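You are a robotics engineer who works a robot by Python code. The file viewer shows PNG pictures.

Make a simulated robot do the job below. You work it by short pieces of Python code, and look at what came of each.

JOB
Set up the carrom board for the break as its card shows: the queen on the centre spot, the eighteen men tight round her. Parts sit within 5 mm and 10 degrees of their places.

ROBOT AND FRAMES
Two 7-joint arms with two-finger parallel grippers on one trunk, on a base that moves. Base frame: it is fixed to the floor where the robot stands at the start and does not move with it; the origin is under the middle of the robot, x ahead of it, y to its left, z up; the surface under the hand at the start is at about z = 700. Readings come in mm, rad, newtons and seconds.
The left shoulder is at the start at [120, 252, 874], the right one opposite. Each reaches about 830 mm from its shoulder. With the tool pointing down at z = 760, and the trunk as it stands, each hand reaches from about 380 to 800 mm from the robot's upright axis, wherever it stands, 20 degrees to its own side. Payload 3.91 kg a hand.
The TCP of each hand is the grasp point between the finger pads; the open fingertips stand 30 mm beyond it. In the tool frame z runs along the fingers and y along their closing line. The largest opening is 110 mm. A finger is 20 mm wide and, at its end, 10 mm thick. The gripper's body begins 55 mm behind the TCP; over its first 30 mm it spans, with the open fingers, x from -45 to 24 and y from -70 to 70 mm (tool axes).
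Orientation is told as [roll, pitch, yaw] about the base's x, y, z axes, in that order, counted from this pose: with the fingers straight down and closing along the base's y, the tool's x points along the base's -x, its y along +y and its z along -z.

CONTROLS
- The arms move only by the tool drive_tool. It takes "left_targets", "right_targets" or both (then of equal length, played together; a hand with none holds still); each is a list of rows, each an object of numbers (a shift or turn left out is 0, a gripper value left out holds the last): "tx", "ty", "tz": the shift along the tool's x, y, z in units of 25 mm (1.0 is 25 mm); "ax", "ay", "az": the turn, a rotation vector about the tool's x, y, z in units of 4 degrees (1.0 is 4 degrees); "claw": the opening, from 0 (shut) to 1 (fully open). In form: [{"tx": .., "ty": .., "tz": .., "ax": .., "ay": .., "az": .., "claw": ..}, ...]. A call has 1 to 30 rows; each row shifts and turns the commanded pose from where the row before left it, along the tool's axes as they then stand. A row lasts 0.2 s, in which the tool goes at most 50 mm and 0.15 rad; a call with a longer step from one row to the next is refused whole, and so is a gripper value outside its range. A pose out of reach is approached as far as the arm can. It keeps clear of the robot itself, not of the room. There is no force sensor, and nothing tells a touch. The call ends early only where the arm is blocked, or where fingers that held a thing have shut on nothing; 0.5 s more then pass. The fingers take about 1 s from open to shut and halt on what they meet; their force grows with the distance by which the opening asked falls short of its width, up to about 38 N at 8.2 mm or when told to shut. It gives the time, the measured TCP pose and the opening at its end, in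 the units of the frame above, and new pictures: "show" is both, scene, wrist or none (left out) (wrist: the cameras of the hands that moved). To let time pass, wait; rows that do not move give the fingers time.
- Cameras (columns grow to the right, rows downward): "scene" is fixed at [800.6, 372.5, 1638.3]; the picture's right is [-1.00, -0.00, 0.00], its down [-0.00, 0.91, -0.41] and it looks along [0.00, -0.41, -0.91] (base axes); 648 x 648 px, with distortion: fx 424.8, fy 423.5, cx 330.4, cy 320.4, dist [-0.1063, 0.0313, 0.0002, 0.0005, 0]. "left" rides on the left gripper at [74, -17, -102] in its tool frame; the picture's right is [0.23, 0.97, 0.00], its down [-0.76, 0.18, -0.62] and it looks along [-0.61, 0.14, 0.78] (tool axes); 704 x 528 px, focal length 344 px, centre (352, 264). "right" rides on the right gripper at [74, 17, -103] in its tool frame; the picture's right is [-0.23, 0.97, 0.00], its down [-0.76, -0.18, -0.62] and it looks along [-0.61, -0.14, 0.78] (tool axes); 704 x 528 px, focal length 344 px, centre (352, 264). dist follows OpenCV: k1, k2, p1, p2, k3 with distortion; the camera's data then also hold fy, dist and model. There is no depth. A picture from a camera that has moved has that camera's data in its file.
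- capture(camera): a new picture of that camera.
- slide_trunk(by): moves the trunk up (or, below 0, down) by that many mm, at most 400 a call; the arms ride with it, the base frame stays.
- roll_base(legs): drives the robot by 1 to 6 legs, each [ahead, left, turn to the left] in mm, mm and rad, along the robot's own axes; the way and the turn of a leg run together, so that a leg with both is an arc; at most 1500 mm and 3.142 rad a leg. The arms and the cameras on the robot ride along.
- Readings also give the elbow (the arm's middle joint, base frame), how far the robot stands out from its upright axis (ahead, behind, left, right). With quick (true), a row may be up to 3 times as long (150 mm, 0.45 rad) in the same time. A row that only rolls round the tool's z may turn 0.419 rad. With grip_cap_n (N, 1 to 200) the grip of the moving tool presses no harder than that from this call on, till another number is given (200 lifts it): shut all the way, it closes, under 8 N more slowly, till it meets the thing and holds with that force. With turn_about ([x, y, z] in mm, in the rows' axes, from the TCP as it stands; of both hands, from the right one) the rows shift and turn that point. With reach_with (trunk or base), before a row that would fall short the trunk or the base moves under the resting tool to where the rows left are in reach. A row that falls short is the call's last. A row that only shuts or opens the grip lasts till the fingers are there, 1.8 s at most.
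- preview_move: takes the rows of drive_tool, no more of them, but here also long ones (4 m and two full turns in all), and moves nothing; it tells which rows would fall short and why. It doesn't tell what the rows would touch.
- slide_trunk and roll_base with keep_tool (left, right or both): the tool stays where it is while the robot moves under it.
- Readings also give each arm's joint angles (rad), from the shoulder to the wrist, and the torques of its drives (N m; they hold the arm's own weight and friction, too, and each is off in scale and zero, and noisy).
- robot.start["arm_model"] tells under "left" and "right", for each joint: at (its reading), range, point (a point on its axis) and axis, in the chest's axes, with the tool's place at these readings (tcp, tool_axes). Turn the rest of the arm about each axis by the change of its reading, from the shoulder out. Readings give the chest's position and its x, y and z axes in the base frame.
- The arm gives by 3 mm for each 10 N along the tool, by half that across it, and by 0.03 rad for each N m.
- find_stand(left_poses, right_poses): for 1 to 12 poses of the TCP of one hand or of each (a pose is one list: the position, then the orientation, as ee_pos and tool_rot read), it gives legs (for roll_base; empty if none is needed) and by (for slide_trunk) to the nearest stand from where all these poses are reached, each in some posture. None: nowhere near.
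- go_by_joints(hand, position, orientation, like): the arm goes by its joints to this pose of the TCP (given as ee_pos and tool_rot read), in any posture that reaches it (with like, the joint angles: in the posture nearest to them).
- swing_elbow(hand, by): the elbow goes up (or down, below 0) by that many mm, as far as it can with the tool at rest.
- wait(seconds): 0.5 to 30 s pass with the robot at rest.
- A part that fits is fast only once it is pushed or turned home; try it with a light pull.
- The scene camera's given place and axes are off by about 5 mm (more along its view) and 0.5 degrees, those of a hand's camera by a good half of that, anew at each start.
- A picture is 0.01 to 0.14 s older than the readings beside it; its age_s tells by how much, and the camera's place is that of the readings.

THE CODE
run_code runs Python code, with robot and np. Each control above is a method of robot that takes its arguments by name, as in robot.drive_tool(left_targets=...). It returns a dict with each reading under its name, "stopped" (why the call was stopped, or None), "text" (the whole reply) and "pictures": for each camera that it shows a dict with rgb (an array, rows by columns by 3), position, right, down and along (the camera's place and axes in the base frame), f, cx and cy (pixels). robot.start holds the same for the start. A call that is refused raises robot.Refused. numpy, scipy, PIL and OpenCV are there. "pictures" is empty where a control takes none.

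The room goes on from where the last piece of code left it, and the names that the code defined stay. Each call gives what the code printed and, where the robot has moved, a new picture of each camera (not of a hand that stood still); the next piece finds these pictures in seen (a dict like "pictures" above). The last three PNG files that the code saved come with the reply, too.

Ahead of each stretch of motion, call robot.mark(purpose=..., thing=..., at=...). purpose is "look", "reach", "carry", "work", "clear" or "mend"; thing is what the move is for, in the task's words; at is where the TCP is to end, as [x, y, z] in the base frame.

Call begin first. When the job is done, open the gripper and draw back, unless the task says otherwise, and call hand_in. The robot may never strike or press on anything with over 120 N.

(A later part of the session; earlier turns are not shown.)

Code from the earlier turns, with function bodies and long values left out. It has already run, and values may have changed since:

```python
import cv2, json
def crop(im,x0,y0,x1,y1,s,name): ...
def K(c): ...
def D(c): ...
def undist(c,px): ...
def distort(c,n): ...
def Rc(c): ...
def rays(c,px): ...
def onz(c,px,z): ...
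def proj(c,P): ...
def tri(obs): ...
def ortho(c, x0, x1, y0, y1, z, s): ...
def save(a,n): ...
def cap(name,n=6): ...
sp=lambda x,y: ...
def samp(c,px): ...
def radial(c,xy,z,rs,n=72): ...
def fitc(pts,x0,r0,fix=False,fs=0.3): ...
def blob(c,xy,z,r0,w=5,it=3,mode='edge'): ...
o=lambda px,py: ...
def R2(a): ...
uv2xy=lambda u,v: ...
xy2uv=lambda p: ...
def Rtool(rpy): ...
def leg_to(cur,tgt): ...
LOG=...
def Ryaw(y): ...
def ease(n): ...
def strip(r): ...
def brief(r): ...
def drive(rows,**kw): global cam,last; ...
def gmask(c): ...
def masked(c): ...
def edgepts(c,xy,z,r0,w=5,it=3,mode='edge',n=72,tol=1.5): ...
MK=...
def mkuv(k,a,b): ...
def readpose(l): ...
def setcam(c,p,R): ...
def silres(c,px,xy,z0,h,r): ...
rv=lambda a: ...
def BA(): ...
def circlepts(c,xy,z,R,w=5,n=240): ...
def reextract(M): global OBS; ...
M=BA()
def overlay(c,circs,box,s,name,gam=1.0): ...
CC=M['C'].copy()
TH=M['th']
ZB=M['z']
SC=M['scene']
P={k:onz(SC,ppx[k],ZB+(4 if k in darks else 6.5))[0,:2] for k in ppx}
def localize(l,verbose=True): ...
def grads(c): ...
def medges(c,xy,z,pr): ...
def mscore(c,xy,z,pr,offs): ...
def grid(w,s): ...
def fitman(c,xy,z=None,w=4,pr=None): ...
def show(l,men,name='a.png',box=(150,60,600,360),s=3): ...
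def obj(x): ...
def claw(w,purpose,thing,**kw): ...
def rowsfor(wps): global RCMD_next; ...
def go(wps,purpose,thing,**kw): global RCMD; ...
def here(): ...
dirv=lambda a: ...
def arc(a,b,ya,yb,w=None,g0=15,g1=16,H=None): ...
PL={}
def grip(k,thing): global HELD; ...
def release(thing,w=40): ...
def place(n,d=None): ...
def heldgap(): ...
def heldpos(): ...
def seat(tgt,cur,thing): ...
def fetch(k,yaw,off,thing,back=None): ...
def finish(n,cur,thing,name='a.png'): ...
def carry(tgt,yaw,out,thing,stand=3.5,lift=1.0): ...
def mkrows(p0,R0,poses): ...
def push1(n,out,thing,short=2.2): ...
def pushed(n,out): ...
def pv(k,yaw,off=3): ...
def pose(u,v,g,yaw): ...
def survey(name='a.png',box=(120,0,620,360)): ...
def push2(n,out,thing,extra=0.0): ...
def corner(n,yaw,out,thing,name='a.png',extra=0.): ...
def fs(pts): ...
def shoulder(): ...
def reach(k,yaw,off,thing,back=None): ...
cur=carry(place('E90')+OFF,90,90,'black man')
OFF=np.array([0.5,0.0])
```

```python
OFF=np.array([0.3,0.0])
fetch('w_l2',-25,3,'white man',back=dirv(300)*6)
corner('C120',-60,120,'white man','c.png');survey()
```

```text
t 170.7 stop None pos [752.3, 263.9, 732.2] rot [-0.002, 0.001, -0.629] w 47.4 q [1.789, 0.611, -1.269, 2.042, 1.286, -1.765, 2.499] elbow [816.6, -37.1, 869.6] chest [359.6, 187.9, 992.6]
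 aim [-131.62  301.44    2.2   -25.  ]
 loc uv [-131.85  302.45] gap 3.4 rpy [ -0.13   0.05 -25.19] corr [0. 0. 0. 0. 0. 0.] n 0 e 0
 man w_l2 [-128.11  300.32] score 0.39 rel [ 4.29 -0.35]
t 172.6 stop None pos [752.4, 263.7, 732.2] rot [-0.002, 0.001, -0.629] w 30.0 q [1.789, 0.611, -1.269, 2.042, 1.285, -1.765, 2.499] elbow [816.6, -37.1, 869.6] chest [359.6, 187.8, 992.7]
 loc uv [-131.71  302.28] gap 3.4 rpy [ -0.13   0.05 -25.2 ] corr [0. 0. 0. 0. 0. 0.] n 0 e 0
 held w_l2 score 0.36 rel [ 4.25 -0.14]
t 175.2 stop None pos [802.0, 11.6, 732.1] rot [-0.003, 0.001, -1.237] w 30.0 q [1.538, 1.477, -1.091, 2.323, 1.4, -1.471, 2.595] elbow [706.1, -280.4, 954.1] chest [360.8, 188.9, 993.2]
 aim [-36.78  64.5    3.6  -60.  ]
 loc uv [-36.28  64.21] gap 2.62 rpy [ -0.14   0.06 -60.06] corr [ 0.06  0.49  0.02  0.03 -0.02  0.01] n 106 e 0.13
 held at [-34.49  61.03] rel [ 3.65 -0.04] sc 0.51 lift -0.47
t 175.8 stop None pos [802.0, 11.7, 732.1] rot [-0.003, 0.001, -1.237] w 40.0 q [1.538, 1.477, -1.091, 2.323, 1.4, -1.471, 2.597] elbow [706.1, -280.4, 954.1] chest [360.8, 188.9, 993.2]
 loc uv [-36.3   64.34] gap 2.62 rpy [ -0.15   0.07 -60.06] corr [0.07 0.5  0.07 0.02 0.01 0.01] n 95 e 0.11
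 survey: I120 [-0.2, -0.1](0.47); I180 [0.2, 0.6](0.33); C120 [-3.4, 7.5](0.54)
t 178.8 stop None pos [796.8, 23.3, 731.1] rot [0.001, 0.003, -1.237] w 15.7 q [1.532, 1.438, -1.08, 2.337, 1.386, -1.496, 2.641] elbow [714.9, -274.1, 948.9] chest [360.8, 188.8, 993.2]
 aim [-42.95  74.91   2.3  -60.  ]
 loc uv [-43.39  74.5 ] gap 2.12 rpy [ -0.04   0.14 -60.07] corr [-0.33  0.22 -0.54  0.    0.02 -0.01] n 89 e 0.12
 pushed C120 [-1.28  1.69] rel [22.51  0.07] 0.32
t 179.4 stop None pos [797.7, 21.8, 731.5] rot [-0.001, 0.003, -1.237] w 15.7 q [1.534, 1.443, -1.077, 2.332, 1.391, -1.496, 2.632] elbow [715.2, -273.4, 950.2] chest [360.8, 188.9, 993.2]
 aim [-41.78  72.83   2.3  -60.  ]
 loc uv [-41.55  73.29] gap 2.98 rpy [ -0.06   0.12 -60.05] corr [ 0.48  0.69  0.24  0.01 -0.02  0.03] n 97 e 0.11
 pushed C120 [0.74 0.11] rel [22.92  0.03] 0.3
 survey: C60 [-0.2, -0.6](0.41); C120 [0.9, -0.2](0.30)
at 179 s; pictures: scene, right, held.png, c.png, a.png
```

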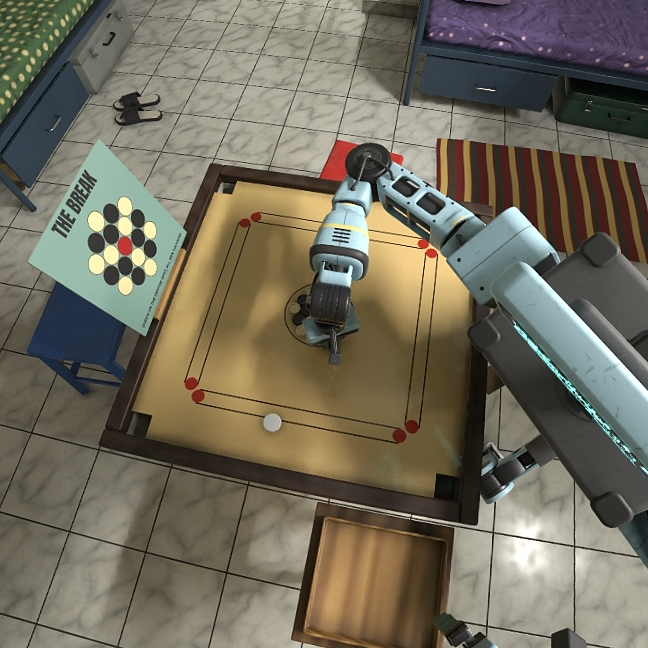

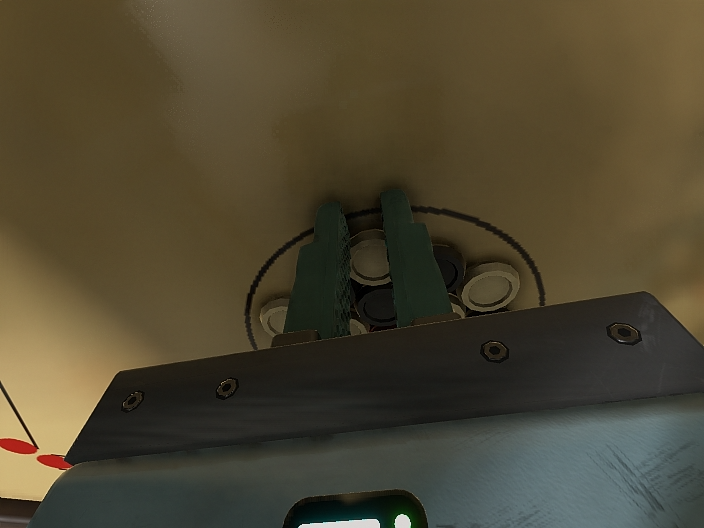

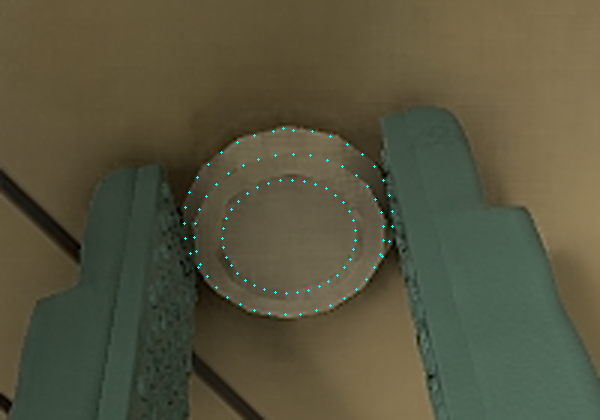

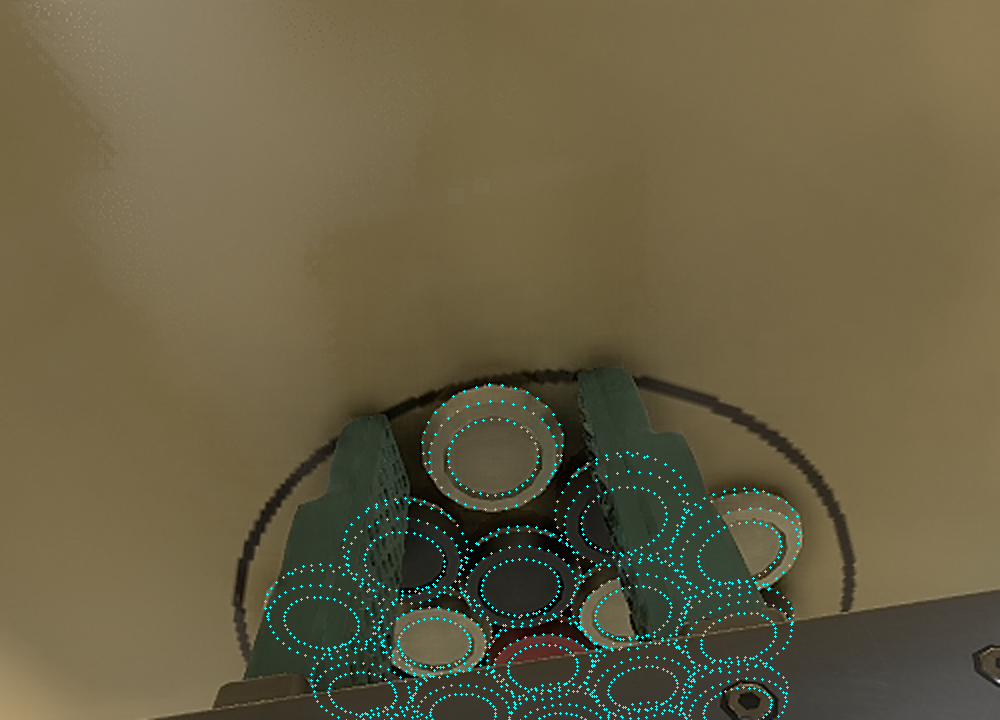

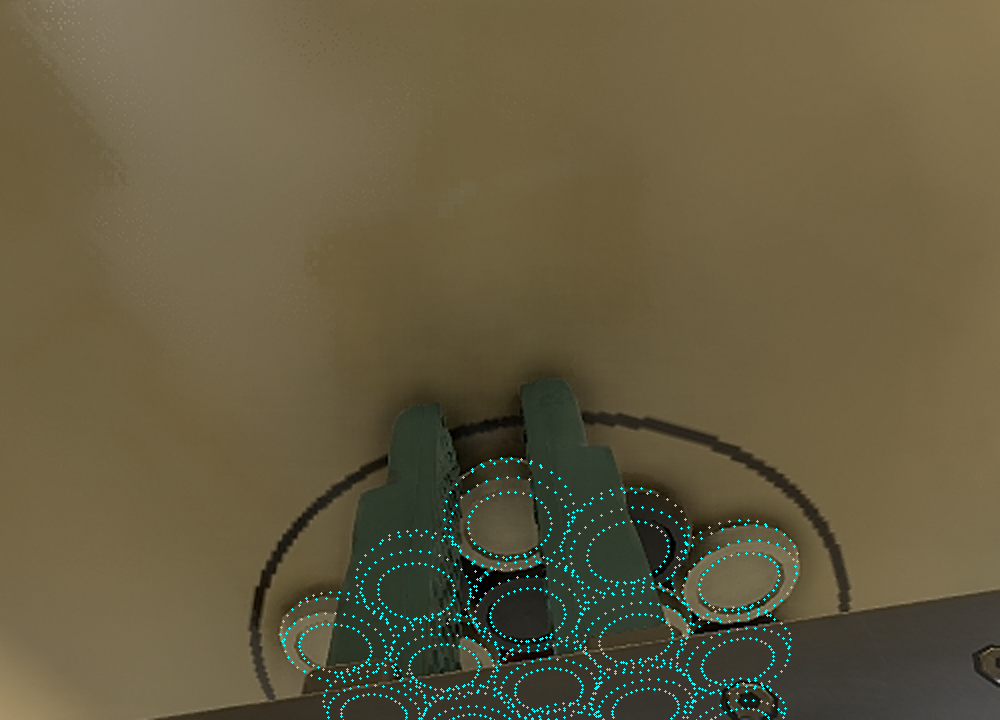

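```python
h=here();a=h[:2]+dirv(120)*7
go([(a[0],a[1],14,-60,None),(a[0],a[1],50,-60,None),(a[0],a[1],95,-60,110),(a[0],a[1],135,-60,110),(a[0],a[1],162,-60,110),(a[0],a[1],172,-60,110)],'clear','white man')
LOG[-1]['cam']=cap('right',10);localize(LOG[-1])
c=LOG[-1]['c'];FIN={}
for k in PL:
    xy,sc=fitman(c,uv2xy(*PL[k]),w=3.2);FIN[k]=xy2uv(xy);px=samp(c,proj(c,np.r_[xy,ZB+7]))[0]
    print(k,(FIN[k]-place(k,31.)).round(1),'err',round(np.linalg.norm(FIN[k]-place(k,31.)),1),'score',round(sc,2),'rgb',px.round(0))
ks=list(FIN);dd=[np.linalg.norm(FIN[a]-FIN[b]) for i,a in enumerate(ks) for b in ks[:i] if np.linalg.norm(place(a)-place(b))<35]
print(len(dd),np.min(dd),np.mean(dd),np.max(dd))
def orthouv(c,W,z,s):
    a=W-np.arange(int(2*W*s))/s;U,V=np.meshgrid(a,a,indexing='ij')
    XY=CC+np.c_[U.ravel(),V.ravel()]@R2(TH).T
    p=proj(c,np.c_[XY,np.full(len(XY),z)]).reshape(U.shape+(2,)).astype(np.float32)
    return cv2.remap(np.asarray(c['rgb'],np.float32),p[...,0],p[...,1],cv2.INTER_CUBIC)
c2=dict(c);c2['rgb']=LOG[-1]['cam']['rgb'];save(255*np.clip(orthouv(c2,100,ZB+6,4.5)/255,0,1)**0.7,'a.png')
s2=dict(SC);s2['rgb']=cap('scene')['rgb'];save(orthouv(s2,450,ZB,1.1),'b.png')
print('striker',xy2uv(blob(s2,P['striker'],ZB+6,20,w=4)[0]),xy2uv(P['striker']))
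for k in MK: 
    q=CC+R2(TH)@mkuv(k,M['a'],M['b']);print(k,(blob(s2,q,ZB,15,w=4)[0]-q).round(1),end=' ')
```

```text
t 181.1 stop None pos [794.8, 27.7, 900.4] rot [0.001, 0.003, -1.237] w 109.4 q [1.92, 1.356, -0.85, 2.292, 1.824, -1.934, 2.716] elbow [741.3, -252.3, 974.1] chest [360.8, 188.9, 993.1]
 aim [-45.05  79.35 172.   -60.  ]
 loc uv [-45.4   78.56] gap 172.28 rpy [  0.01   0.11 -60.03] corr [ 0.77  0.52  0.54 -0.05 -0.04  0.04] n 240 e 0.1
 loc uv [-45.4   78.57] gap 172.29 rpy [  0.01   0.11 -60.03] corr [ 0.77  0.52  0.55 -0.05 -0.04  0.04] n 240 e 0.1
I0 [ 0.3 -0. ] err 0.3 score 0.42 rgb [17. 17. 14.]
Q [0.5 0. ] err 0.5 score 0.52 rgb [61. 19. 15.]
I60 [-0.3  0.1] err 0.3 score 0.61 rgb [78. 69. 47.]
I300 [ 1.1 -0.9] err 1.4 score 0.56 rgb [79. 70. 46.]
I120 [-0.3 -0.1] err 0.3 score 0.43 rgb [17. 17. 14.]
I240 [0.7 0.4] err 0.8 score 0.42 rgb [15. 15. 13.]
I180 [0.  0.7] err 0.7 score 0.61 rgb [77. 69. 46.]
E150 [0.4 0.1] err 0.4 score 0.47 rgb [18. 18. 16.]
E210 [1.2 0.7] err 1.4 score 0.48 rgb [16. 17. 14.]
E270 [0.5 0.6] err 0.8 score 0.47 rgb [17. 16. 13.]
C240 [0.9 1.3] err 1.6 score 0.41 rgb [88. 78. 54.]
C180 [ 0.4 -0. ] err 0.4 score 0.49 rgb [78. 70. 46.]
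E330 [ 1.2 -0.9] err 1.5 score 0.45 rgb [17. 16. 13.]
E30 [-0.2 -0.1] err 0.2 score 0.45 rgb [17. 17. 14.]
E90 [0.3 0.4] err 0.5 score 0.47 rgb [17. 17. 14.]
C60 [-0.1 -0.6] err 0.7 score 0.48 rgb [78. 70. 47.]
C0 [-0.  -0.1] err 0.1 score 0.48 rgb [80. 71. 46.]
C300 [ 0.4 -1.1] err 1.1 score 0.44 rgb [77. 68. 45.]
C120 [ 0.9 -0.4] err 0.9 score 0.58 rgb [78. 70. 47.]
42 30.069231290571945 30.87855970378223 32.19964970115226
striker [ 48.2459927  279.57463005] [ 48.34360372 279.66748869]
FL_f [0. 0.] FL_l [-0.   0.1] FR_f [0.2 0.1] FR_r [ 0.1 -0.2] NR_r [-0.3  0.4] NR_n [3.5 2.9] NL_n [0.1 0. ] NL_l [0.1 0.1]
at 181 s; pictures: scene, right, a.png, b.png
```

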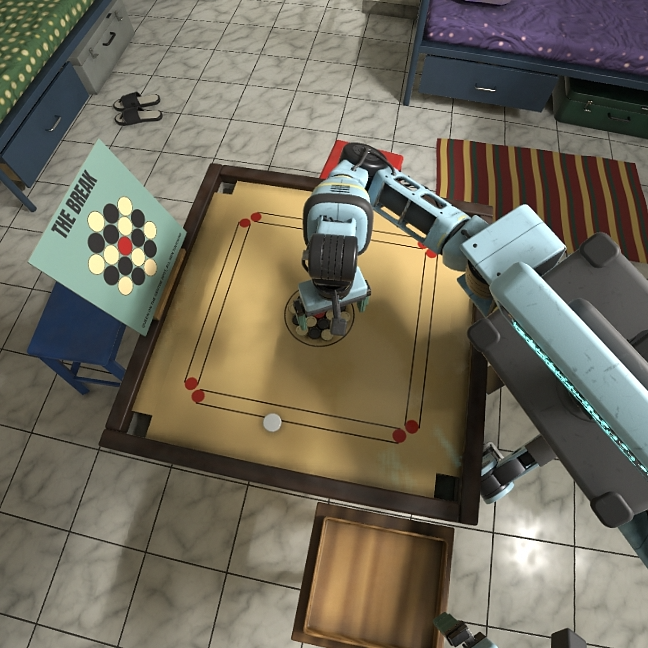

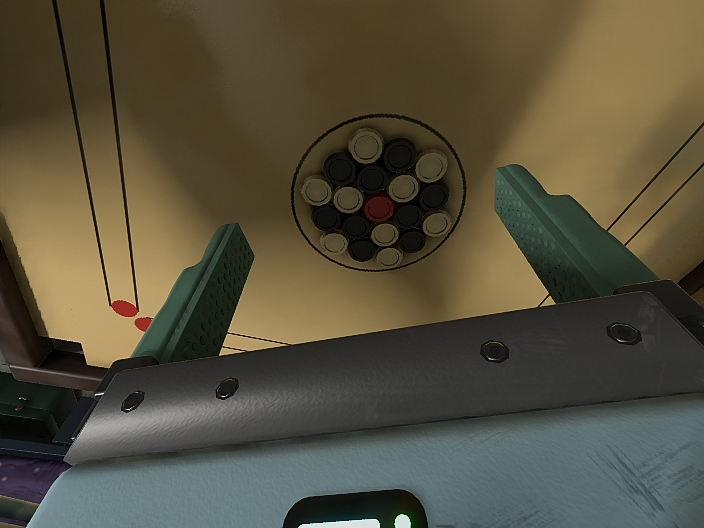

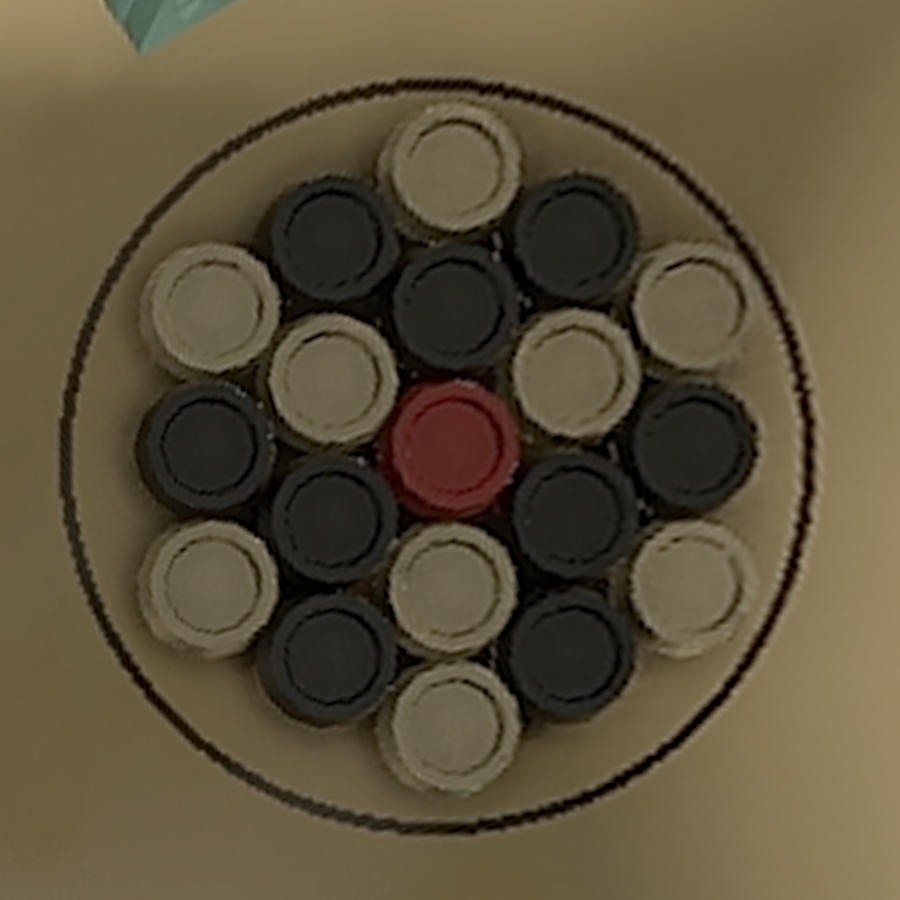

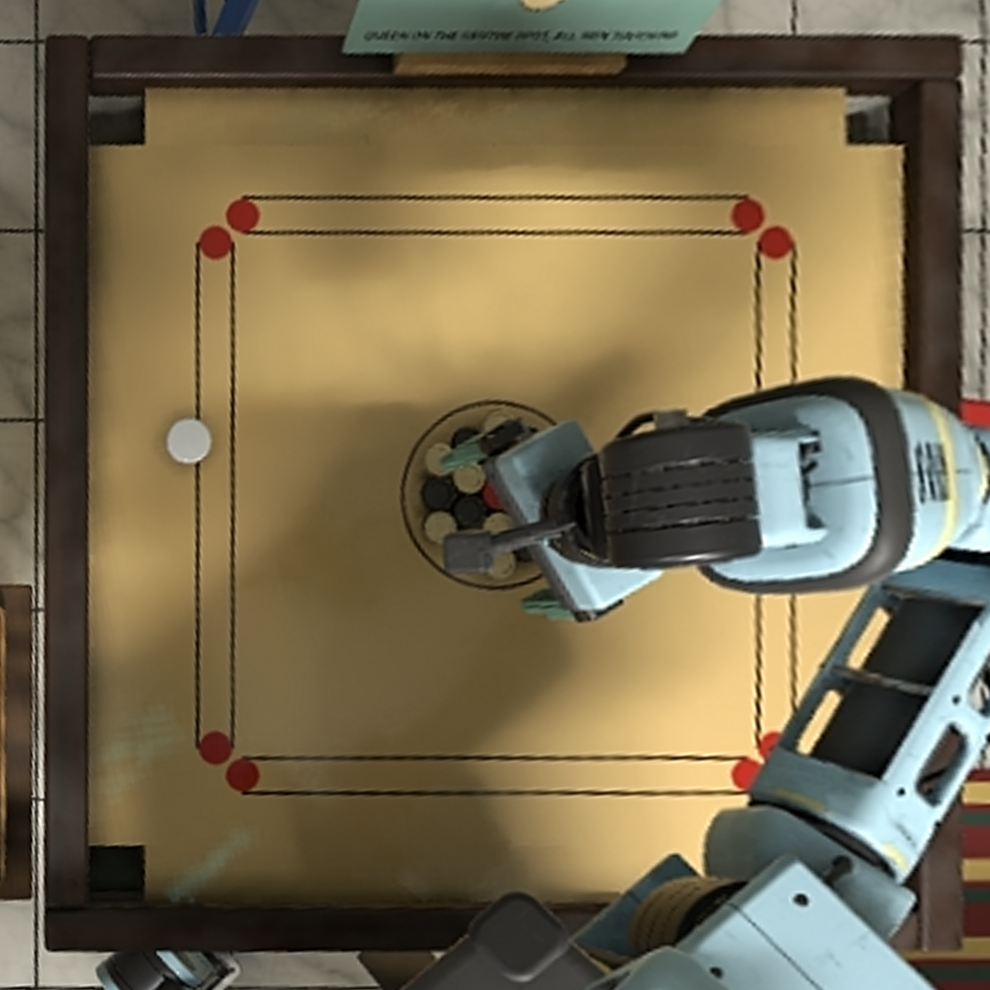

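Request:
hand_in()

```text
Handed in.
```

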